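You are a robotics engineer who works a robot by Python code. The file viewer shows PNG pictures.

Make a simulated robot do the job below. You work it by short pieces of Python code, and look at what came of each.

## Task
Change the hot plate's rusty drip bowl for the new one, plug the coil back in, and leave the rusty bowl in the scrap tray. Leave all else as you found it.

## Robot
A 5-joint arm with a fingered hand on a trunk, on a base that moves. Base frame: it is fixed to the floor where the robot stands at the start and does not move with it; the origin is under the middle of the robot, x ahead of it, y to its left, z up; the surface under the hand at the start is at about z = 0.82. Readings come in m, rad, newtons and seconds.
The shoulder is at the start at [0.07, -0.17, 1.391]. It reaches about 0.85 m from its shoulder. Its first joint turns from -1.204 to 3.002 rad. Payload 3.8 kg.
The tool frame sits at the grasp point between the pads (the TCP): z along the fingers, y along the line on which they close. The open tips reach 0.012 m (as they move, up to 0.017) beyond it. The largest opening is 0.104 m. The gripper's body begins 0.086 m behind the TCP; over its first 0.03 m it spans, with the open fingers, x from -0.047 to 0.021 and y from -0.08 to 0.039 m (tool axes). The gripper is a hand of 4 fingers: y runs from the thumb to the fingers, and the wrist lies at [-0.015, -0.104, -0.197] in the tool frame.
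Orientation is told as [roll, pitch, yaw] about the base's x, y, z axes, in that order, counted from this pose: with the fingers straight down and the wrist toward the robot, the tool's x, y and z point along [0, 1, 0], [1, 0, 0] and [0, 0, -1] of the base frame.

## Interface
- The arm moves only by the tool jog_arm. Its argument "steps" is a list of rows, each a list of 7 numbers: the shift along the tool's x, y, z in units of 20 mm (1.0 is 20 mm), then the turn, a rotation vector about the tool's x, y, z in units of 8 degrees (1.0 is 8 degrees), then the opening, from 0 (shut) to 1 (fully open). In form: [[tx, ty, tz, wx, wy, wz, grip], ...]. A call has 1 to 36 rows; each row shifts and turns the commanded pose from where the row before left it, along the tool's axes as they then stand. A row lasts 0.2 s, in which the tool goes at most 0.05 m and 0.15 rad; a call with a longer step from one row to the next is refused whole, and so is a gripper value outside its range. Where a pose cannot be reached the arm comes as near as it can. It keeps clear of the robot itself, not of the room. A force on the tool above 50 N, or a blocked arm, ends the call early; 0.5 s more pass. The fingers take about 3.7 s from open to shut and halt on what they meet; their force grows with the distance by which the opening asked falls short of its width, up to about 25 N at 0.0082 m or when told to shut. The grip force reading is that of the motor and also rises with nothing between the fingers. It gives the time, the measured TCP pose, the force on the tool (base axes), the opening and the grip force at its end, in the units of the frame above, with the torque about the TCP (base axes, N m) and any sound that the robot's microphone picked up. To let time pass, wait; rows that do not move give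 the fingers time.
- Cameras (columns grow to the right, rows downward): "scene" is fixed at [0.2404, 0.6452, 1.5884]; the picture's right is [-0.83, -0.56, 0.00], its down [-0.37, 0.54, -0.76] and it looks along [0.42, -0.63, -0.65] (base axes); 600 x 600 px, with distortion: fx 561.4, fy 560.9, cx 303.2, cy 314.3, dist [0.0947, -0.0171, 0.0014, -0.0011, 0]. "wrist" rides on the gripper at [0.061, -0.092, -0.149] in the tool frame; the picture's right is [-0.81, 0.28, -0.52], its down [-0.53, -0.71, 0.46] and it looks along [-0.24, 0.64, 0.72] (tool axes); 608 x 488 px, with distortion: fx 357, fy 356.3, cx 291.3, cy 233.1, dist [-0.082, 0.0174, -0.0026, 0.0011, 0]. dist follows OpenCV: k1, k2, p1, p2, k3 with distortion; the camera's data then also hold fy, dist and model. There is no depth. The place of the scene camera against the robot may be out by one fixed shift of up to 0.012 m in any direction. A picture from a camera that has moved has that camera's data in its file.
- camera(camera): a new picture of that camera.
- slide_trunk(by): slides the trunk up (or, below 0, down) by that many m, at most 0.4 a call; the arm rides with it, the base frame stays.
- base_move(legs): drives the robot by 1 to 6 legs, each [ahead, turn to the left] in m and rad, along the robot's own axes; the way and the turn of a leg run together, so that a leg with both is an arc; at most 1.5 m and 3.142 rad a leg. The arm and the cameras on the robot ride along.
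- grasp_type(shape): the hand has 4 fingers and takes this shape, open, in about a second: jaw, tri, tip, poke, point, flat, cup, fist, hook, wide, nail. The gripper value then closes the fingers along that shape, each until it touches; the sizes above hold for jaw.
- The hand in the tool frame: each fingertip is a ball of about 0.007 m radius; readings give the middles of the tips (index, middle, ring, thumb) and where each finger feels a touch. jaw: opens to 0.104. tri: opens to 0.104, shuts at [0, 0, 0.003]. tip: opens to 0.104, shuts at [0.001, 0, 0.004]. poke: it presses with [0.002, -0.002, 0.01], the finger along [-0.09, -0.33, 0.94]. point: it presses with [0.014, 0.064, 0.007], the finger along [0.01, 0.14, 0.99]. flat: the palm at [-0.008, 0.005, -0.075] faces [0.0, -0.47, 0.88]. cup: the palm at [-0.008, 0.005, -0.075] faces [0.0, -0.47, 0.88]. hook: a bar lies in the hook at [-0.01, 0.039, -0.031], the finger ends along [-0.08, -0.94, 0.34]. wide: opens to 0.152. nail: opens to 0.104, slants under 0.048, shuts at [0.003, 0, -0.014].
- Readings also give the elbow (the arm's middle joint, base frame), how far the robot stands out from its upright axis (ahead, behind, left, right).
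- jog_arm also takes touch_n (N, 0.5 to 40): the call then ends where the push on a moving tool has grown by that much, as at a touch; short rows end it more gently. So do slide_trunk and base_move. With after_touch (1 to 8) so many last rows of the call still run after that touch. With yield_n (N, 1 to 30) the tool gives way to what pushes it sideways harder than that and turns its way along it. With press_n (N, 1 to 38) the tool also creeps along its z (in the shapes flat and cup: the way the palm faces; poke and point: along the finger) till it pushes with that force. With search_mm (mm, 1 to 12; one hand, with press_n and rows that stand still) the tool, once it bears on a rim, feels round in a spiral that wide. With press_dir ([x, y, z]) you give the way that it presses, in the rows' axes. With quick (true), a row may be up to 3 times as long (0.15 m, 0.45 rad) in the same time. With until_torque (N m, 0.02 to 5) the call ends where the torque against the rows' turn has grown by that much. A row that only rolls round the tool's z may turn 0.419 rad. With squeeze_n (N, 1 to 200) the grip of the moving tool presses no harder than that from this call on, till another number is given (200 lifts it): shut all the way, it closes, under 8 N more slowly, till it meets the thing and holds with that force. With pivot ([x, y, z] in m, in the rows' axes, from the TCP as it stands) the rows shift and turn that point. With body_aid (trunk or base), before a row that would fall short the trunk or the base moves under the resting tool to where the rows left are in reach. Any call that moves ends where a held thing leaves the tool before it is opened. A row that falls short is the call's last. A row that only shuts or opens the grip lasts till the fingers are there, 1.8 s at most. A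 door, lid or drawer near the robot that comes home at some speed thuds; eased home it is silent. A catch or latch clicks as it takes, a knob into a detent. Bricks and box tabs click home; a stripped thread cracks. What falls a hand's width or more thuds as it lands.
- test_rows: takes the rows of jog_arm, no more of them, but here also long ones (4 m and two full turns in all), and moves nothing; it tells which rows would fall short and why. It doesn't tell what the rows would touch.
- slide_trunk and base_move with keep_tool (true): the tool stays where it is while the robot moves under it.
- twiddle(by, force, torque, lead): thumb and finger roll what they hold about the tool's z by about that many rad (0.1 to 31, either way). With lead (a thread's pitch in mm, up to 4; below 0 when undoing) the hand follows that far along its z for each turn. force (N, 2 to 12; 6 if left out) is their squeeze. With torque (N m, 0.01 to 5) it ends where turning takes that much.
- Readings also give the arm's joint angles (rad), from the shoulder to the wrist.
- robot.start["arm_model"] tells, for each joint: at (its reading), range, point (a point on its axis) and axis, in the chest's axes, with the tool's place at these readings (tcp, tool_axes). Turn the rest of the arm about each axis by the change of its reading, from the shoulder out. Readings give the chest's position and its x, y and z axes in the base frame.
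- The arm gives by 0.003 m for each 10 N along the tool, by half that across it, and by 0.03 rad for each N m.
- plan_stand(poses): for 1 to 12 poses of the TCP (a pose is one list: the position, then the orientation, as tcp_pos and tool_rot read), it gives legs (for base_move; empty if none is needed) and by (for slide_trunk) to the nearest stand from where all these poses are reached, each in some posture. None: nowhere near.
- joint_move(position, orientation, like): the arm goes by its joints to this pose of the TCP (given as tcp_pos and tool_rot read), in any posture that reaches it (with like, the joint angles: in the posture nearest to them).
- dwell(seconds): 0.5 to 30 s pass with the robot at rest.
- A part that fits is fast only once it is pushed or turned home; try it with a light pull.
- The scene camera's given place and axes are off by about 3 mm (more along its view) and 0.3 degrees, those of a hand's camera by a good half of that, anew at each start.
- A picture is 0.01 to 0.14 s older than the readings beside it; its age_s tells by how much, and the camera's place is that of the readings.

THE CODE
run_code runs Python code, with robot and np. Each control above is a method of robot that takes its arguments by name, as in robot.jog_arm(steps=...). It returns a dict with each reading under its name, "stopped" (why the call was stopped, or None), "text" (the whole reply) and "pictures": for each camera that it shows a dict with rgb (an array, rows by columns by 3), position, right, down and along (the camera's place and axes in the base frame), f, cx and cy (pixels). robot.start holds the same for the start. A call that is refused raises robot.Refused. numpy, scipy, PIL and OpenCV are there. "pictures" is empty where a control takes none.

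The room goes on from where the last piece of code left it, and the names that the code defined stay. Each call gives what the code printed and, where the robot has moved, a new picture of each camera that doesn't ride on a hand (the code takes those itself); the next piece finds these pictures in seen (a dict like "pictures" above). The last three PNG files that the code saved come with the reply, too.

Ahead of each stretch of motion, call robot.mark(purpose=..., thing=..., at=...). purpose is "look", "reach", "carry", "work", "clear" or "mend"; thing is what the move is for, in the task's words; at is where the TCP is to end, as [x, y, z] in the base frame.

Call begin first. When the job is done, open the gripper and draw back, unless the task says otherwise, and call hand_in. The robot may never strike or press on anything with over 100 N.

Request:
begin()

```text
The code runs in /workdir/runs/start0.
clock: 0.0
tcp_pos: [0.4674, -0.3978, 1.0288]
tool_rot: [-0.002, 0.001, 0.001]
wrist_force: [-0.1, 0.2, -0.5]
torque: [-0.02, -0.01, -0.03]
grip_width: 0.1037
gripper_force: 0.0
shape: jaw
fingertips: [[0.0061, 0.058, 0.0026], [-0.0114, 0.0591, 0.0035], [-0.0277, 0.0592, 0.0001], [-0.0001, -0.0585, 0.0016]]
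joint angles: [-0.925, 2.077, 0.0, 1.899, 0.0, -0.328, 2.077]
elbow: [0.2182, -0.467, 1.4634]
trunk travel left (down, up): [-0.843, 0.097]
robot x, y, heading: [-0.001, 0.0018, -0.003]
stands out: [0.543, 0.272, 0.309, 0.541]
chest position: [0.0003, 0.0001, 1.39]
chest axes: [[1.0, 0.0, 0.0], [0.0, 1.0, 0.0003], [0.0, -0.0003, 1.0]]
at 0 s; pictures: scene
```

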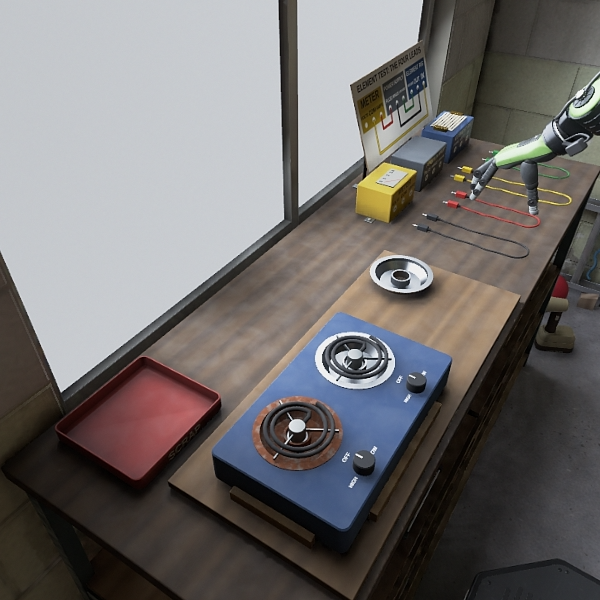

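```python
import numpy as np, cv2, json
from PIL import Image
s=robot.start
for k,v in s.items():
    if k not in('pictures','text'): print(k,v)
print(s['text'])
for k,v in s['pictures'].items(): print(k,{a:b for a,b in v.items() if a!='rgb'})
r=robot.camera(camera='scene'); P=r['pictures']['scene']
Image.fromarray(P['rgb']).resize((1500,1500),Image.LANCZOS).save('scene.png')
Image.fromarray(P['rgb']).crop((230,310,430,510)).resize((1400,1400),Image.LANCZOS).save('crop.png')
r=robot.camera(camera='wrist'); W=r['pictures']['wrist']
print({a:b for a,b in W.items() if a!='rgb'})
Image.fromarray(W['rgb']).save('wrist.png')
```

```text
stopped None
clock 0.0
tcp_pos [0.4674, -0.3978, 1.0288]
tool_rot [-0.002, 0.001, 0.001]
wrist_force [-0.1, 0.2, -0.5]
torque [-0.02, -0.01, -0.03]
grip_width 0.1037
gripper_force 0.0
shape jaw
fingertips [[0.0061, 0.058, 0.0026], [-0.0114, 0.0591, 0.0035], [-0.0277, 0.0592, 0.0001], [-0.0001, -0.0585, 0.0016]]
joint angles [-0.925, 2.077, 0.0, 1.899, 0.0, -0.328, 2.077]
elbow [0.2182, -0.467, 1.4634]
trunk travel left (down, up) [-0.843, 0.097]
robot x, y, heading [-0.001, 0.0018, -0.003]
stands out [0.543, 0.272, 0.309, 0.541]
chest position [0.0003, 0.0001, 1.39]
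chest axes [[1.0, 0.0, 0.0], [0.0, 1.0, 0.0003], [0.0, -0.0003, 1.0]]
arm_model {'at': [-0.92502, 2.07729, 0.0, 1.89857, 0.0, -0.3276, 2.07729], 'range': [[-1.15192, 2.96706], [-0.40143, 2.56563], [0.0, 0.0], [0.03491, 2.51327], [0.0, 0.0], [-2.00713, 2.00713], [-3.00197, 3.00197]], 'point': [[0.0699, -0.1, 0.0001], [0.0699, -0.1692, 0.0001], [0.1094, -0.2583, 0.0299], [0.2193, -0.4661, 0.0757], [0.2763, -0.4651, -0.0009], [0.3621, -0.4109, -0.1648], [0.3952, -0.4109, -0.2087]], 'axis': [[0.0, -1.0, 0.0003], [-0.6019, 0.0002, 0.7986], [0.0, 0.0, 0.0], [0.6983, 0.4853, 0.5262], [0.0, 0.0, 0.0], [0.6983, 0.4853, 0.5262], [0.6018, -0.0002, -0.7986]], 'slides': [False, False, False, False, False, False, False], 'tcp': [0.4666, -0.3959, -0.362], 'tool_axes': [[0.0, 1.0, -0.0002], [1.0, 0.0, 0.0], [0.0, -0.0002, -1.0]]}
clock: 0.0
tcp_pos: [0.4674, -0.3978, 1.0288]
tool_rot: [-0.002, 0.001, 0.001]
wrist_force: [-0.1, 0.2, -0.5]
torque: [-0.02, -0.01, -0.03]
grip_width: 0.1037
gripper_force: 0.0
shape: jaw
fingertips: [[0.0061, 0.058, 0.0026], [-0.0114, 0.0591, 0.0035], [-0.0277, 0.0592, 0.0001], [-0.0001, -0.0585, 0.0016]]
joint angles: [-0.925, 2.077, 0.0, 1.899, 0.0, -0.328, 2.077]
elbow: [0.2182, -0.467, 1.4634]
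trunk travel left (down, up): [-0.843, 0.097]
robot x, y, heading: [-0.001, 0.0018, -0.003]
stands out: [0.543, 0.272, 0.309, 0.541]
chest position: [0.0003, 0.0001, 1.39]
chest axes: [[1.0, 0.0, 0.0], [0.0, 1.0, 0.0003], [0.0, -0.0003, 1.0]]
scene {'position': array([0.2404, 0.6452, 1.5884]), 'right': array([-0.8287, -0.5598,  0.    ]), 'down': array([-0.3658,  0.5416, -0.7569]), 'along': array([ 0.4237, -0.6272, -0.6536]), 'f': 561.4, 'cx': 303.2, 'cy': 314.3, 'fy': 560.9, 'dist': array([ 0.0947, -0.0171,  0.0014, -0.0011,  0.    ]), 'model': 'radial', 'age_s': 0.026}
wrist {'position': array([ 0.3753, -0.3347,  1.1778]), 'right': array([ 0.2751, -0.8109,  0.5164]), 'down': array([-0.713 , -0.5324, -0.4563]), 'along': array([ 0.6449, -0.2427, -0.7247]), 'f': 357.0, 'cx': 291.3, 'cy': 233.1, 'fy': 356.3, 'dist': array([-0.082 ,  0.0174, -0.0026,  0.0011,  0.    ]), 'model': 'radial', 'age_s': 0.047}
{'position': array([ 0.3753, -0.3347,  1.1778]), 'right': array([ 0.2751, -0.8109,  0.5164]), 'down': array([-0.713 , -0.5324, -0.4563]), 'along': array([ 0.6449, -0.2427, -0.7247]), 'f': 357.0, 'cx': 291.3, 'cy': 233.1, 'fy': 356.3, 'dist': array([-0.082 ,  0.0174, -0.0026,  0.0011,  0.    ]), 'model': 'radial', 'age_s': 0.047}
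at 0 s; pictures: scene.png, crop.png, wrist.png
```

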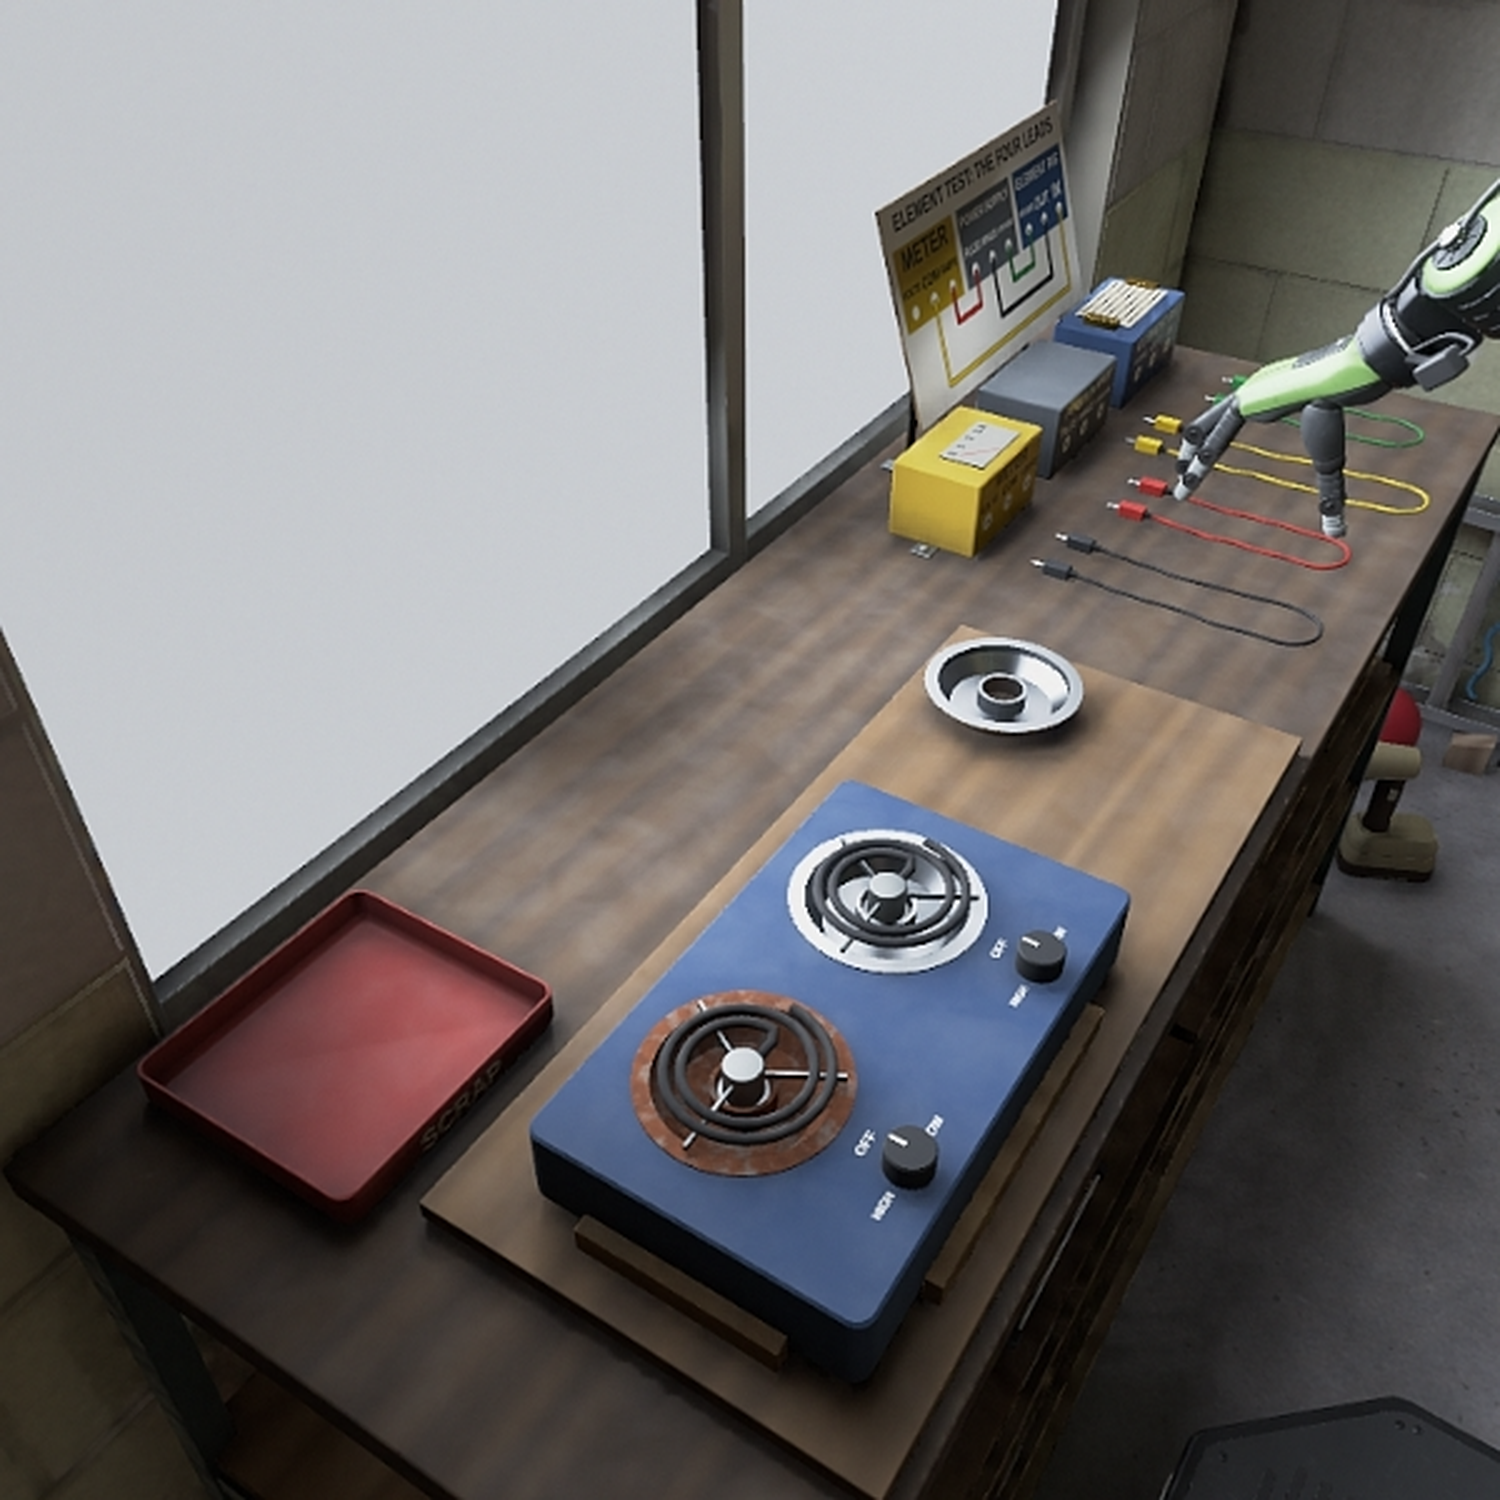

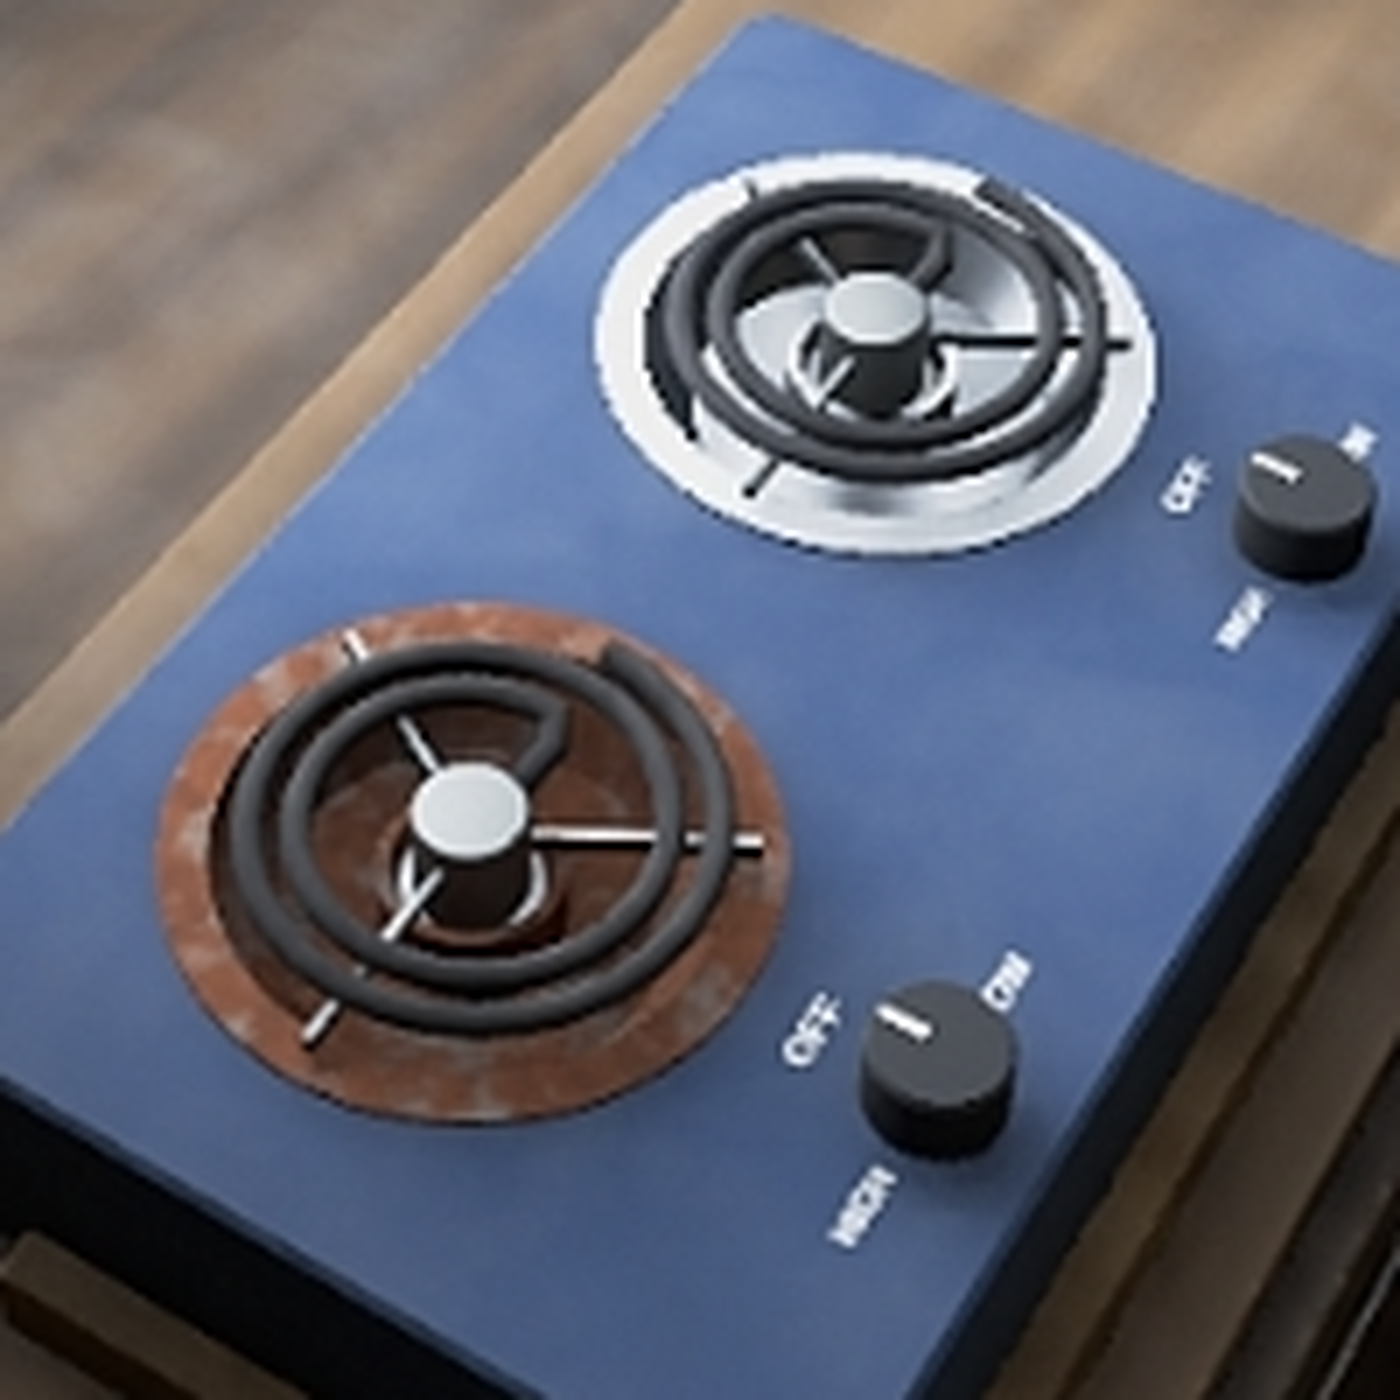

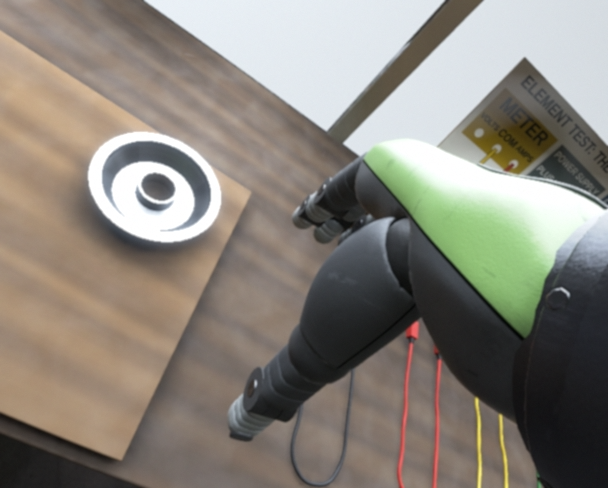

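```python
from scipy.spatial.transform import Rotation as Rot
from scipy.optimize import least_squares
def Kd(P): return np.array([[P['f'],0,P['cx']],[0,P['fy'],P['cy']],[0,0,1.]]),np.array(P['dist'],float)
def Rc(P):
    M=np.array([P['right'],P['down'],P['along']],float).T
    u,_,vt=np.linalg.svd(M); return u@vt
def ray(P,uv):
    K,d=Kd(P); p=cv2.undistortPointsIter(np.array([[uv]],float),K,d,None,None,(3,50,1e-9))[0,0]
    v=Rc(P)@np.array([p[0],p[1],1]); return np.array(P['position']),v/np.linalg.norm(v)
def onz(P,uv,z):
    o,v=ray(P,uv); return o+v*(z-o[2])/v[2]
def proj(P,X):
    K,d=Kd(P); X=np.atleast_2d(np.array(X,float)); Xc=(X-P['position'])@Rc(P)
    return cv2.projectPoints(Xc,np.zeros(3),np.zeros(3),K,d)[0][:,0]
def tri(*obs):
    A=np.zeros((3,3));b=np.zeros(3);rs=[]
    for P,uv in obs:
        o,v=ray(P,uv);M=np.eye(3)-np.outer(v,v);A+=M;b+=M@o;rs.append((o,M))
    X=np.linalg.solve(A,b); return X,[round(float(np.linalg.norm(M@(X-o))),4) for o,M in rs]
def crop(P,box,name,sc=8,pts=None,grid=10):
    im=Image.fromarray(P['rgb']).crop(box); im=im.resize((im.width*sc,im.height*sc),Image.BICUBIC)
    a=np.array(im).copy()
    if grid:
        for x in range((box[0]//grid+1)*grid,box[2],grid):
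            X=int((x-box[0]+.5)*sc); cv2.line(a,(X,0),(X,8),(255,255,0),1); cv2.putText(a,str(x),(X-14,22),0,.4,(255,255,0),1)
        for y in range((box[1]//grid+1)*grid,box[3],grid):
            Y=int((y-box[1]+.5)*sc); cv2.line(a,(0,Y),(8,Y),(255,255,0),1); cv2.putText(a,str(y),(10,Y+4),0,.4,(255,255,0),1)
    if pts is not None:
        for p in pts: cv2.circle(a,(int((p[0]-box[0]+.5)*sc),int((p[1]-box[1]+.5)*sc)),2,(0,255,0),-1)
    Image.fromarray(a).save(name)
S0=P;W0=W
np.set_printoptions(precision=4,suppress=True)
print('board far corner',tri((S0,(384.5,250)),(W0,(251,192))))
print('board near corner',tri((S0,(520,295)),(W0,(122,459))))
print('collar top',tri((S0,(400,275)),(W0,(156,187))))
crop(S0,(360,240,445,305),'a.png',14)
crop(W0,(75,120,235,260),'b.png',8)
crop(S0,(245,385,350,480),'c.png',12)
```

```text
board far corner (array([ 0.6995, -0.3763,  0.8368]), [0.0006, 0.0006])
board near corner (array([ 0.3835, -0.3859,  0.8353]), [0.0009, 0.0009])
collar top (array([ 0.6133, -0.283 ,  0.8552]), [0.0014, 0.0014])
at 0 s; pictures: a.png, b.png, c.png
```

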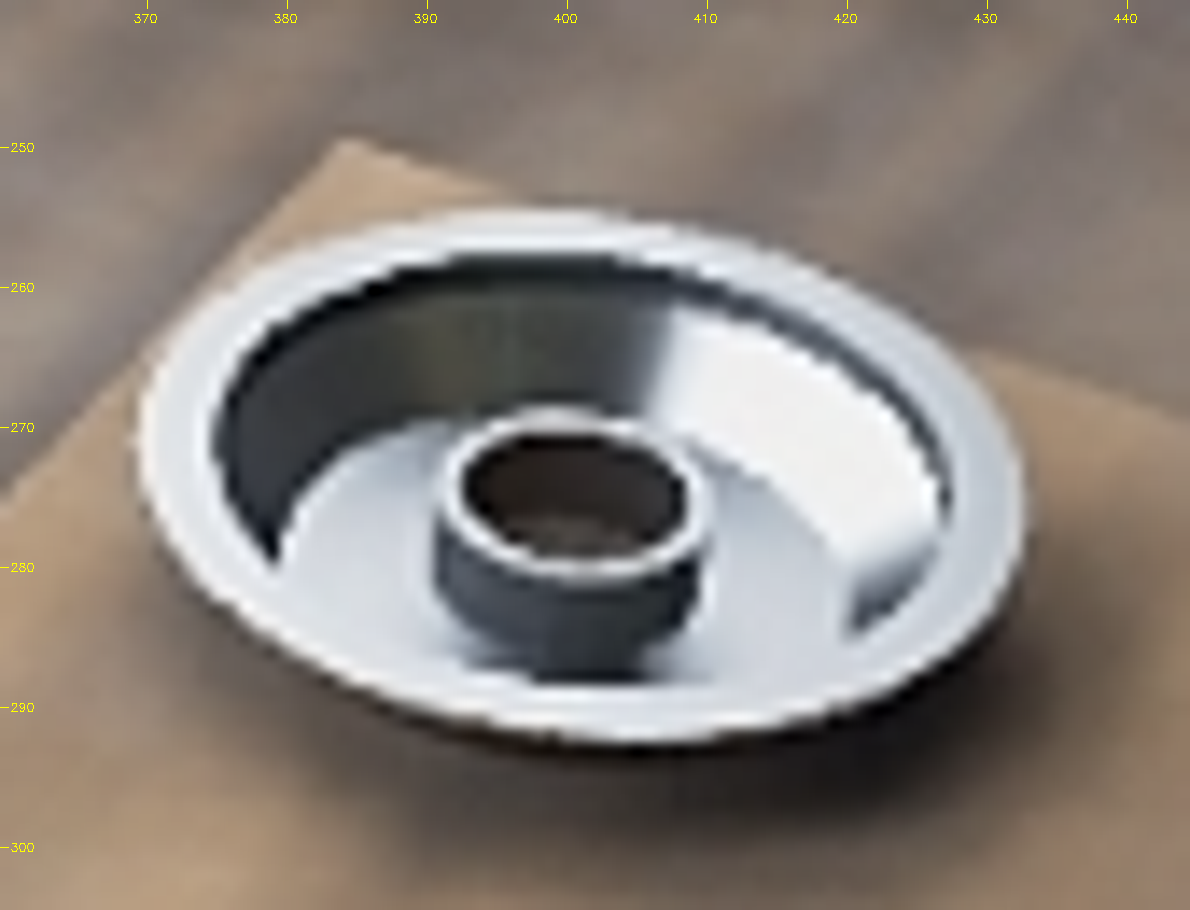

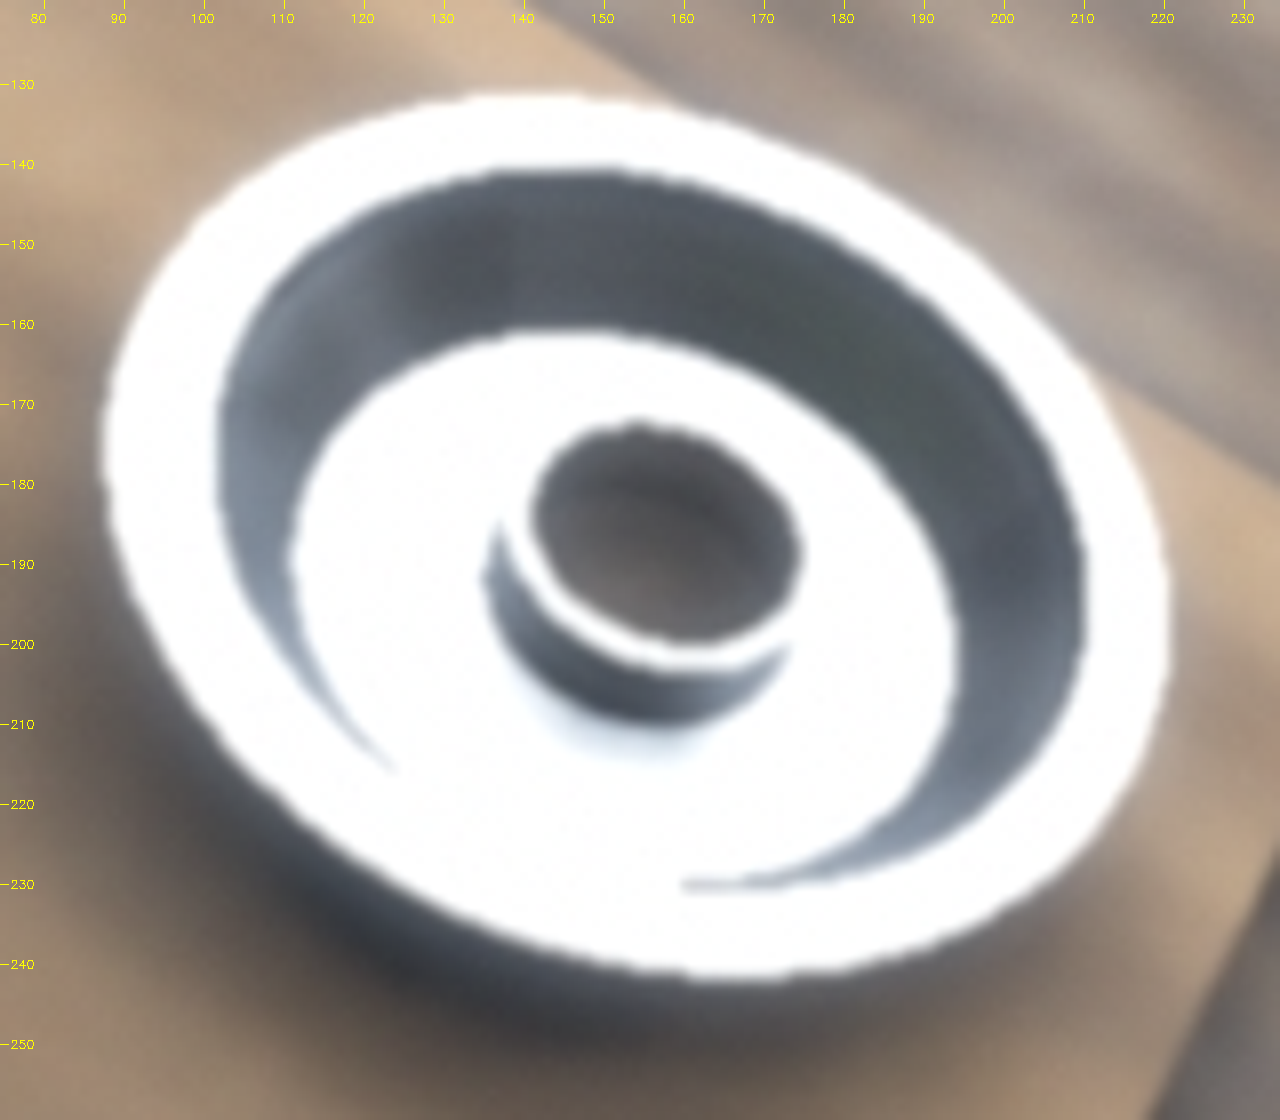

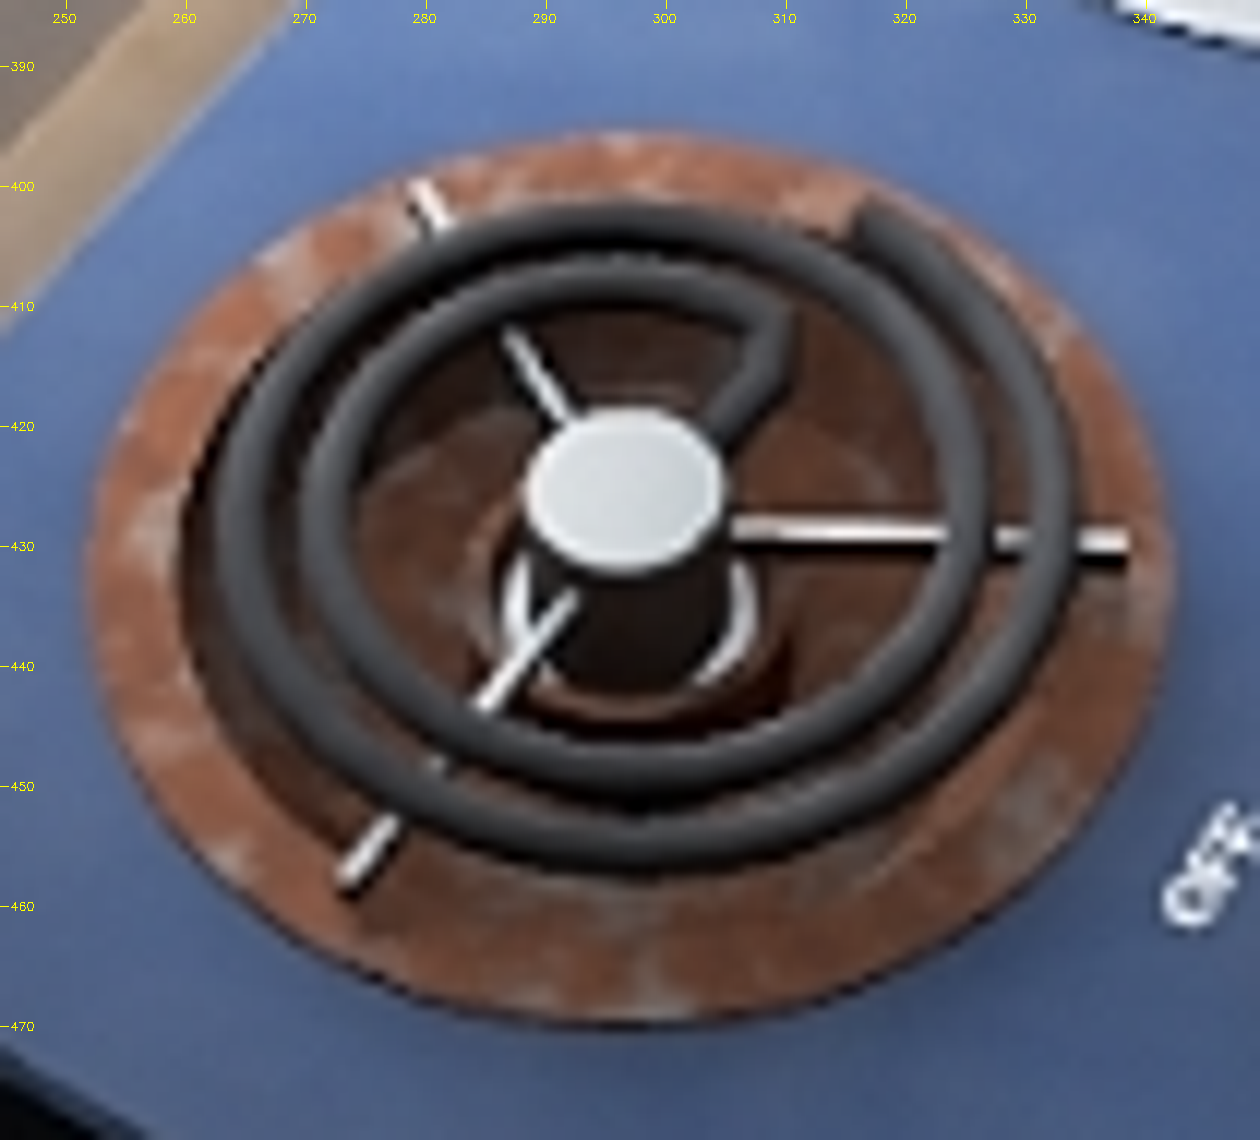

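```python
def cp(box,sc,pts): return [((x/sc)+box[0]-.5,(y/sc)+box[1]-.5) for x,y in pts]
def fitc(obs,x0,fix={}):
    free=[i for i in range(4) if i not in fix]
    def full(q):
        p=np.array(x0,float); p[free]=q
        for i,v in fix.items(): p[i]=v
        return p
    def res(q):
        p=full(q); return [np.linalg.norm(onz(P,uv,p[2])[:2]-p[:2])-p[3] for P,L in obs for uv in L]
    o=least_squares(res,np.array(x0,float)[free]); return full(o.x),round(float(np.std(o.fun)),5)
A=lambda p:cp((360,240),14,p);B=lambda p:cp((75,120),8,p);C=lambda p:cp((245,385),12,p)
print('rim',fitc([(S0,A([(137,440),(540,207),(1028,510),(650,742),(300,655),(880,690),(260,290),(850,298)])),(W0,B([(103,450),(540,94),(1170,620),(740,981),(200,218),(950,232),(300,820),(1060,870)]))],[.61,-.28,.86,.07]))
print('rim in',fitc([(S0,A([(212,445),(540,252),(952,495),(640,686),(300,315),(800,320)])),(W0,B([(217,440),(560,169),(1087,600),(720,890),(300,262),(900,275),(1020,780)]))],[.61,-.28,.86,.06]))
print('floor',fitc([(S0,A([(280,545),(330,465),(440,420),(760,470),(835,550)])),(W0,B([(293,560),(570,332),(957,660),(380,390),(820,430),(340,720)]))],[.61,-.28,.84,.05]))
print('collar in',fitc([(S0,A([(459,490),(565,432),(690,500),(580,562)])),(W0,B([(531,515),(640,421),(802,550),(695,647)]))],[.61,-.28,.84,.02]))
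print('collar out',fitc([(S0,A([(438,490),(565,410),(712,500),(580,582)])),(W0,B([(503,520),(560,620),(690,672),(785,645)]))],[.61,-.28,.84,.02]))
ru=C([(85,570),(630,130),(1177,570),(630,1022),(230,885),(1020,885),(230,280),(1020,275)])
for z in (.88,.89,.9,.91):
    print('rusty',fitc([(S0,ru)],[.55,.15,z,.07],{2:z}), 'hub',fitc([(S0,C([(525,490),(625,407),(724,490),(625,573)]))],[.55,.15,z,.02],{2:z+.014}))
for n,uv,z in [('tray1',(143,356),.845),('tray2',(221,397),.845),('tray3',(137,483),.845),('tray4',(55,428),.845),('board3',(168,481),.835),('plate1',(339,311),.895),('plate2',(453,356),.895),('plate3',(345,533),.895),('plate4',(211,452),.895),('knob',(364,459),.915),('knob2',(416,380),.915),('bench edge',(530,305),.82),('bench edge',(400,530),.82),('base',(560,560),.3)]: print(n,onz(S0,uv,z))
```

```text
rim (array([ 0.6134, -0.284 ,  0.8618,  0.0681]), 0.00137)
rim in (array([ 0.6138, -0.2844,  0.8618,  0.0561]), 0.00054)
floor (array([ 0.6132, -0.2842,  0.8396,  0.0445]), 0.00055)
collar in (array([ 0.6136, -0.2841,  0.8559,  0.0175]), 0.00043)
collar out (array([ 0.6137, -0.2843,  0.856 ,  0.0216]), 0.00046)
rusty (array([0.5534, 0.1992, 0.88  , 0.0702]), 0.00048) hub (array([0.5531, 0.2005, 0.894 , 0.0129]), 0.0002)
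rusty (array([0.549 , 0.2055, 0.89  , 0.0692]), 0.00047) hub (array([0.5486, 0.2069, 0.904 , 0.0127]), 0.0002)
rusty (array([0.5445, 0.2118, 0.9   , 0.0682]), 0.00047) hub (array([0.5441, 0.2133, 0.914 , 0.0126]), 0.0002)
rusty (array([0.5401, 0.2181, 0.91  , 0.0672]), 0.00046) hub (array([0.5396, 0.2197, 0.924 , 0.0124]), 0.00019)
tray1 [0.9019 0.1955 0.845 ]
tray2 [0.7175 0.1919 0.845 ]
tray3 [0.7121 0.3872 0.845 ]
tray4 [0.8969 0.388  0.845 ]
board3 [0.6822 0.3561 0.835 ]
plate1 [ 0.6389 -0.0663  0.895 ]
plate2 [ 0.4134 -0.0739  0.895 ]
plate3 [0.4037 0.3071 0.895 ]
plate4 [0.6291 0.3104 0.895 ]
knob [0.4319 0.209  0.915 ]
knob2 [0.4359 0.0314 0.915 ]
bench edge [ 0.3595 -0.3849  0.82  ]
bench edge [0.3587 0.2221 0.82  ]
base [ 0.1103 -0.2091  0.3   ]
at 0 s; pictures: none, as the robot has not moved
```

```python
AM=robot.start['arm_model'];J=[0,1,3,5,6]
q0=np.array(AM['at']);RG=np.array(AM['range'])
R0=np.array([[0,1,0],[1,0,0],[0,0,-1.]]).T
def Rz(a): return Rot.from_euler('z',a).as_matrix()
def Rtool(rpy): return Rot.from_euler('xyz',rpy).as_matrix()@R0
def rpy(R): return Rot.from_matrix(R@R0.T).as_euler('xyz')
def fk(q5,base=(0,0,0),h=1.39,allp=False):
    R=np.eye(3);t=np.zeros(3);pts=[]
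    for k,j in enumerate(J):
        a=np.array(AM['axis'][j]);a=a/np.linalg.norm(a);p=np.array(AM['point'][j])
        pts.append(R@p+t)
        Rj=Rot.from_rotvec(a*(q5[k]-q0[j])).as_matrix()
        t=R@(p-Rj@p)+t;R=R@Rj
    Rb=Rz(base[2]);tb=np.array([base[0],base[1],h])
    p=Rb@(R@np.array(AM['tcp'])+t)+tb;Rt=Rb@R@np.array(AM['tool_axes']).T
    if allp: return p,Rt,[Rb@x+tb for x in pts]
    return p,Rt
def ikdown(pos,base=(0,0,0),h=1.39,qi=None):
    qi=q0[J] if qi is None else qi
    def res(q):
        p,R=fk(q,base,h);return np.r_[p-pos,0.3*(R[:,2]-[0,0,-1])]
    o=least_squares(res,np.clip(qi,RG[J,0]+1e-3,RG[J,1]-1e-3),bounds=(RG[J,0],RG[J,1]))
    p,R=fk(o.x,base,h);return o.x,np.linalg.norm(o.fun),rpy(R)[2]
ctr=np.array([.5445,.2118])
for n,p in [('arm1',(420,185)),('arm2',(1128,542)),('arm3',(345,878)),('lead',(770,370)),('inner end',(780,320)),('outer end',(870,215)),('in',(325,500)),('in',(630,765)),('in',(965,500)),('in',(620,278))]:
    X=onz(S0,C([p])[0],.905 if n[0]=='a' else .908);d=X[:2]-ctr;print(n,np.linalg.norm(d).round(4),np.degrees(np.arctan2(d[1],d[0])).round(1))
T={'coil':[.545,.212,.91],'new':[.613,-.284,.85],'tray':[.807,.29,.85],'park':[.47,-.17,.88]}
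for hd in (0,.2,.4,.6,.8):
  for h in (1.48,1.39,1.3,1.2,1.1):
    out=[]
    for n,p in T.items():
        q,e,y=ikdown(np.array(p),(0,0,hd),h);out.append(f'{n} e={e:.3f} yaw={np.degrees(y):.0f} el={q[2]:.2f}')
    print(hd,h,' | '.join(out))
```

```text
arm1 0.0618 -29.0
arm2 0.0624 -148.4
arm3 0.0615 91.2
lead 0.0282 -95.0
inner end 0.0356 -88.5
outer end 0.0566 -89.1
in 0.0381 31.7
in 0.0379 124.7
in 0.042 -144.0
in 0.0369 -53.6
0 1.48 coil e=0.514 yaw=-13 el=2.35 | new e=0.267 yaw=-12 el=1.81 | tray e=0.706 yaw=-18 el=2.11 | park e=0.237 yaw=-9 el=2.11
0 1.39 coil e=0.477 yaw=-2 el=2.44 | new e=0.187 yaw=-14 el=1.78 | tray e=0.671 yaw=-16 el=2.16 | park e=0.167 yaw=-12 el=2.15
0 1.3 coil e=0.444 yaw=6 el=2.51 | new e=0.120 yaw=-16 el=1.75 | tray e=0.640 yaw=-11 el=2.21 | park e=0.116 yaw=-9 el=2.24
0 1.2 coil e=0.415 yaw=14 el=2.51 | new e=0.074 yaw=-8 el=1.78 | tray e=0.613 yaw=-6 el=2.25 | park e=0.071 yaw=6 el=2.33
0 1.1 coil e=0.396 yaw=18 el=2.51 | new e=0.043 yaw=4 el=1.77 | tray e=0.593 yaw=-1 el=2.28 | park e=0.038 yaw=22 el=2.33
0.2 1.48 coil e=0.434 yaw=-5 el=2.22 | new e=0.235 yaw=-5 el=1.78 | tray e=0.606 yaw=-10 el=1.91 | park e=0.000 yaw=-3 el=1.58
0.2 1.39 coil e=0.395 yaw=5 el=2.30 | new e=0.151 yaw=-5 el=1.76 | tray e=0.568 yaw=-8 el=1.96 | park e=0.139 yaw=46 el=2.09
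0.2 1.3 coil e=0.360 yaw=14 el=2.37 | new e=0.067 yaw=-5 el=1.72 | tray e=0.536 yaw=-4 el=2.01 | park e=0.041 yaw=-0 el=2.22
0.2 1.2 coil e=0.330 yaw=22 el=2.42 | new e=0.000 yaw=1 el=1.69 | tray e=0.507 yaw=2 el=2.04 | park e=0.000 yaw=14 el=2.34
0.2 1.1 coil e=0.310 yaw=28 el=2.44 | new e=0.000 yaw=35 el=1.58 | tray e=0.486 yaw=7 el=2.07 | park e=0.000 yaw=100 el=1.87
0.4 1.48 coil e=0.349 yaw=2 el=2.08 | new e=0.000 yaw=-27 el=0.87 | tray e=0.499 yaw=-0 el=1.72 | park e=0.000 yaw=-2 el=1.64
0.4 1.39 coil e=0.306 yaw=12 el=2.17 | new e=0.115 yaw=-5 el=1.70 | tray e=0.457 yaw=0 el=1.74 | park e=0.000 yaw=-10 el=1.99
0.4 1.3 coil e=0.269 yaw=22 el=2.24 | new e=0.032 yaw=-5 el=1.68 | tray e=0.422 yaw=3 el=1.78 | park e=0.009 yaw=52 el=2.03
0.4 1.2 coil e=0.237 yaw=31 el=2.29 | new e=0.000 yaw=48 el=1.43 | tray e=0.391 yaw=9 el=1.82 | park e=0.033 yaw=124 el=1.62
0.4 1.1 coil e=0.216 yaw=39 el=2.30 | new e=0.000 yaw=92 el=1.07 | tray e=0.368 yaw=15 el=1.84 | park e=0.068 yaw=131 el=1.54
0.6 1.48 coil e=0.263 yaw=18 el=2.00 | new e=0.000 yaw=-41 el=0.93 | tray e=0.399 yaw=12 el=1.62 | park e=0.000 yaw=6 el=1.66
0.6 1.39 coil e=0.213 yaw=19 el=2.04 | new e=0.000 yaw=-130 el=0.20 | tray e=0.343 yaw=10 el=1.57 | park e=0.000 yaw=-3 el=2.01
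0.6 1.3 coil e=0.173 yaw=30 el=2.12 | new e=0.004 yaw=-0 el=1.58 | tray e=0.301 yaw=10 el=1.52 | park e=0.004 yaw=-8 el=2.29
0.6 1.2 coil e=0.137 yaw=41 el=2.17 | new e=0.000 yaw=91 el=0.98 | tray e=0.267 yaw=17 el=1.56 | park e=0.064 yaw=-13 el=2.51
0.6 1.1 coil e=0.115 yaw=51 el=2.16 | new e=0.016 yaw=121 el=0.64 | tray e=0.243 yaw=23 el=1.57 | park e=0.116 yaw=-29 el=2.51
0.8 1.48 coil e=0.196 yaw=35 el=1.96 | new e=0.017 yaw=-29 el=0.97 | tray e=0.329 yaw=30 el=1.56 | park e=0.000 yaw=32 el=1.54
0.8 1.39 coil e=0.122 yaw=32 el=1.96 | new e=0.006 yaw=9 el=1.26 | tray e=0.256 yaw=29 el=1.49 | park e=0.000 yaw=88 el=1.56
0.8 1.3 coil e=0.073 yaw=37 el=2.02 | new e=0.043 yaw=-15 el=1.51 | tray e=0.192 yaw=27 el=1.41 | park e=0.030 yaw=-23 el=2.31
0.8 1.2 coil e=0.032 yaw=51 el=2.07 | new e=0.132 yaw=-21 el=1.63 | tray e=0.139 yaw=26 el=1.27 | park e=0.087 yaw=-28 el=2.51
0.8 1.1 coil e=0.009 yaw=67 el=2.01 | new e=0.057 yaw=-170 el=0.03 | tray e=0.114 yaw=32 el=1.22 | park e=0.155 yaw=-32 el=2.51
at 0 s; pictures: none, as the robot has not moved
```

```python
import time
AX=[np.array(AM['axis'][j])/np.linalg.norm(AM['axis'][j]) for j in J];PT=[np.array(AM['point'][j]) for j in J]
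KX=[np.array([[0,-a[2],a[1]],[a[2],0,-a[0]],[-a[1],a[0],0]]) for a in AX];KK=[k@k for k in KX]
TA=np.array(AM['tool_axes']).T;TC=np.array(AM['tcp']);I3=np.eye(3)
def Rz(a): c,s=np.cos(a),np.sin(a);return np.array([[c,-s,0],[s,c,0],[0,0,1.]])
def fk(q5,base=(0,0,0),h=1.39,allp=False):
    R=I3;t=np.zeros(3);pts=[]
    for k,j in enumerate(J):
        p=PT[k];pts.append(R@p+t);d=q5[k]-q0[j]
        Rj=I3+np.sin(d)*KX[k]+(1-np.cos(d))*KK[k]
        t=R@(p-Rj@p)+t;R=R@Rj
    Rb=Rz(base[2]);tb=np.array([base[0],base[1],h])
    p=Rb@(R@TC+t)+tb;Rt=Rb@R@TA
    if allp: return p,Rt,[Rb@x+tb for x in pts]
    return p,Rt
rng=np.random.default_rng(0)
def allsol(pos,base,h,n=14):
    S=[]
    for i in range(n):
        q,e,y=ikdown(np.array(pos),base,h,rng.uniform(RG[J,0],RG[J,1]))
        if e<1e-3 and not any(np.abs(q-s[0]).max()<.05 for s in S): S.append((q,y))
    return S
t=time.time()
for n,p in T.items():
    for h in (1.48,1.39,1.25):
        print(n,h,[(q.round(2).tolist(),round(np.degrees(y))) for q,y in allsol(p,(0,0,0),h)])
print(time.time()-t)
for n,p in T.items():
    for yaw in (0,.5,1.,1.5,2.1):
        r=robot.plan_stand(poses=[p+[0,0,yaw]]);print(n,yaw,r['text'])
```

```text
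coil 1.48 []
coil 1.39 []
coil 1.25 []
new 1.48 [([0.64, 0.16, 0.33, -0.34, 0.22], -16)]
new 1.39 [([0.41, 0.19, 1.08, -0.87, 0.3], -18)]
new 1.25 [([0.44, 0.23, 1.52, -1.36, 0.36], -22)]
tray 1.48 []
tray 1.39 []
tray 1.25 []
park 1.48 [([-0.04, 0.03, 1.49, -0.81, 0.05], -2)]
park 1.39 [([-0.05, 0.04, 1.83, -1.13, 0.06], -3)]
park 1.25 [([0.09, 0.05, 2.19, -1.64, 0.08], -4)]
1.7687969207763672
coil 0 legs: [[0.0, -1.326], [-0.3092, 0.0], [0.0, 1.588]]
by: 0.0
coil 0.5 legs: [[0.0, -1.571], [-0.15, 0.0], [0.0, 1.833]]
by: 0.0
coil 1.0 legs: None
by: None
coil 1.5 legs: [[0.0, -0.785], [-0.1061, 0.0], [0.0, 1.833]]
by: -0.1
coil 2.1 legs: None
by: None
new 0 legs: [[-0.075, 0.0], [0.0, 0.262]]
by: -0.2
new 0.5 legs: [[0.0, -1.571], [0.225, 0.0], [0.0, 2.094]]
by: -0.2
new 1.0 legs: [[0.0, 0.262]]
by: -0.3
new 1.5 legs: None
by: None
new 2.1 legs: [[0.0, -1.571], [0.15, 0.0], [0.0, 2.094]]
by: -0.3
tray 0 legs: [[0.0, 1.072], [0.9397, 0.0], [0.0, -1.333]]
by: -0.2
tray 0.5 legs: [[0.0, 1.004], [0.9779, 0.0], [0.0, -1.527]]
by: -0.4
tray 1.0 legs: None
by: None
tray 1.5 legs: None
by: None
tray 2.1 legs: None
by: None
park 0 legs: [[0.0, 0.524]]
by: -0.1
park 0.5 legs: [[0.0, -1.571], [-0.15, 0.0], [0.0, 1.571]]
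by: -0.2
park 1.0 legs: None
by: None
park 1.5 legs: [[0.0, -0.785], [-0.1061, 0.0], [0.0, 1.309]]
by: -0.1
park 2.1 legs: [[0.0, 0.785], [-0.1061, 0.0], [0.0, -0.262]]
by: -0.2
at 0 s; pictures: scene
```

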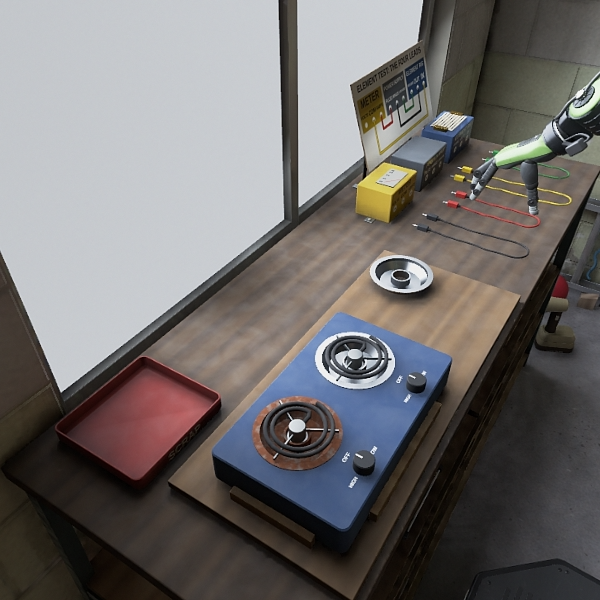

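```python
for uv in [(478,573),(558,559),(599,578),(464,599)]:
    print([onz(S0,uv,z).round(3).tolist() for z in (.15,.25,.35)])
t=time.time()
for dz in (-.55,-.45,-.36,-.25):
    print('dz',dz)
    for x in (.7,.6,.5,.4,.3,.2,.1,0,-.1,-.2):
        row=[]
        for y in (-.1,-.2,-.3,-.4,-.5,-.6,-.7,-.8):
            S=allsol([x,y,1.39+dz],(0,0,0),1.39,8)
            S.sort(key=lambda s:s[0][1])
            row.append(','.join(f'{np.degrees(yw):.0f}({q[1]:.1f})' for q,yw in S).ljust(20))
        print(f'{x:5.1f}','|'.join(row))
print(time.time()-t)
```

```text
[[0.252, -0.157, 0.15], [0.251, -0.101, 0.25], [0.25, -0.046, 0.35]]
[[0.1, -0.308, 0.15], [0.11, -0.242, 0.25], [0.119, -0.176, 0.35]]
[[0.007, -0.318, 0.15], [0.023, -0.251, 0.25], [0.039, -0.184, 0.35]]
[[0.258, -0.078, 0.15], [0.257, -0.028, 0.25], [0.256, 0.022, 0.35]]
dz -0.55
  0.7                     |                    |                    |                    |                    |                    |                    |                    
  0.6 8(-0.1)             |-6(0.1)             |-21(0.2)            |-34(0.3)            |                    |                    |                    |                    
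  0.5 8(-0.1)             |-7(0.1)             |-23(0.3)            |-40(0.4)            |-57(0.5)            |-67(0.6)            |                    |                    
  0.4 8(-0.1)             |-7(0.1)             |-23(0.4)            |-42(0.5)            |-69(0.6)            |-97(0.7)            |                    |                    
  0.3 6(-0.2)             |-5(0.2)             |-17(0.5)            |-33(0.7)            |                    |                    |-125(0.8)           |                    
  0.2 1(-0.2)             |-1(0.2)             |-0(0.6)             |-126(0.5),10(1.0)   |8(1.1)              |-56(1.1),-15(1.1)   |                    |                    
  0.1 -6(-0.3)            |5(0.2)              |                    |-121(0.6)           |-93(0.9),28(1.1)    |5(1.0),-82(1.1)     |-67(1.1)            |                    
  0.0                     |                    |-151(0.3)           |-125(0.6)           |                    |                    |-34(0.9)            |                    
 -0.1                     |                    |                    |                    |                    |-6(0.8)             |-99(1.0)            |                    
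 -0.2                     |                    |                    |                    |5(0.6)              |-58(2.5)            |-106(0.8),-87(2.4)  |                    
dz -0.45
  0.7 7(-0.1)             |-6(0.1)             |-19(0.2)            |-30(0.3)            |                    |                    |                    |                    
  0.6 9(-0.1)             |-8(0.1)             |-24(0.3)            |-40(0.4)            |-53(0.5)            |                    |                    |                    
  0.5 10(-0.1)            |-9(0.1)             |-28(0.3)            |-50(0.5)            |-71(0.6)            |-84(0.7)            |                    |                    
  0.4 11(-0.2)            |-9(0.1)             |-31(0.4)            |-61(0.6)            |-130(0.6),-115(0.6) |-145(0.7)           |-115(0.8)           |                    
  0.3 9(-0.3)             |-7(0.2)             |-25(0.7)            |-77(0.7),66(1.8)    |47(1.6)             |                    |-156(0.9)           |                    
  0.2                     |2(0.4)              |                    |-77(1.0)            |                    |42(1.5)             |-4(1.3)             |                    
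  0.1                     |                    |                    |                    |                    |                    |5(1.2)              |                    
  0.0                     |                    |-142(0.4)           |                    |                    |                    |-1(1.1)             |-57(1.1)            
 -0.1                     |                    |                    |                    |                    |                    |-24(2.2)            |-77(1.0)            
 -0.2                     |                    |                    |                    |                    |-7(2.4)             |-56(2.3)            |                    
dz -0.36
  0.7 8(-0.1)             |-7(0.1)             |-21(0.2)            |-33(0.4)            |                    |                    |                    |                    
  0.6 10(-0.1)            |-9(0.1)             |-27(0.3)            |-45(0.4)            |-59(0.6)            |-64(0.6)            |                    |                    
  0.5 12(-0.1)            |-10(0.1)            |-34(0.4)            |-58(0.5),-9(2.3)    |-82(0.7),-11(2.1)   |-94(0.7),-26(2.1)   |-87(0.8)            |                    
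  0.4 14(-0.2)            |-12(0.2)            |-41(0.5),29(2.0),36(2.0)|78(2.1)             |55(1.9)             |19(1.8)             |-127(0.9),-26(1.8)  |                    
  0.3                     |                    |                    |                    |                    |62(1.8)             |9(1.6)              |-125(1.0)           
  0.2                     |                    |                    |                    |                    |                    |26(1.5)             |-29(1.5)            
  0.1                     |                    |                    |                    |                    |                    |31(1.4)             |-26(1.3)            
  0.0                     |                    |                    |                    |                    |                    |21(1.2)             |-36(1.2)            
 -0.1                     |                    |                    |                    |                    |                    |-4(2.1)             |-55(2.1)            
 -0.2                     |                    |                    |                    |                    |20(2.3)             |-42(2.2)            |-87(2.1)            
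dz -0.25
  0.7 8(-0.1)             |-7(0.1)             |-22(0.2)            |-34(0.4)            |-41(0.5)            |                    |                    |                    
  0.6 11(-0.1)            |-9(0.1)             |-29(0.3)            |-47(0.5),3(2.4)     |-61(0.6),-4(2.3)    |-66(0.7),-21(2.3)   |                    |                    
  0.5                     |                    |34(2.3)             |52(2.2)             |39(2.1)             |-95(0.8),12(2.0)    |-89(0.9),-23(2.1)   |                    
  0.4                     |50(2.3)             |                    |                    |                    |                    |-127(1.0),8(1.8)    |-97(1.0)            
  0.3                     |                    |                    |                    |                    |                    |32(1.7)             |-132(1.1),-21(1.7)  
  0.2                     |                    |                    |                    |                    |                    |48(1.6)             |-160(1.2),-12(1.6)  
  0.1                     |                    |                    |                    |                    |                    |                    |-176(1.3)           
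  0.0                     |                    |                    |                    |                    |                    |37(1.8)             |-25(1.8)            
 -0.1                     |                    |                    |                    |                    |                    |                    |-46(2.0)            
 -0.2                     |                    |                    |                    |                    |                    |-41(2.1)            |-75(2.1)            
25.594231367111206
at 0 s; pictures: none, as the robot has not moved
```

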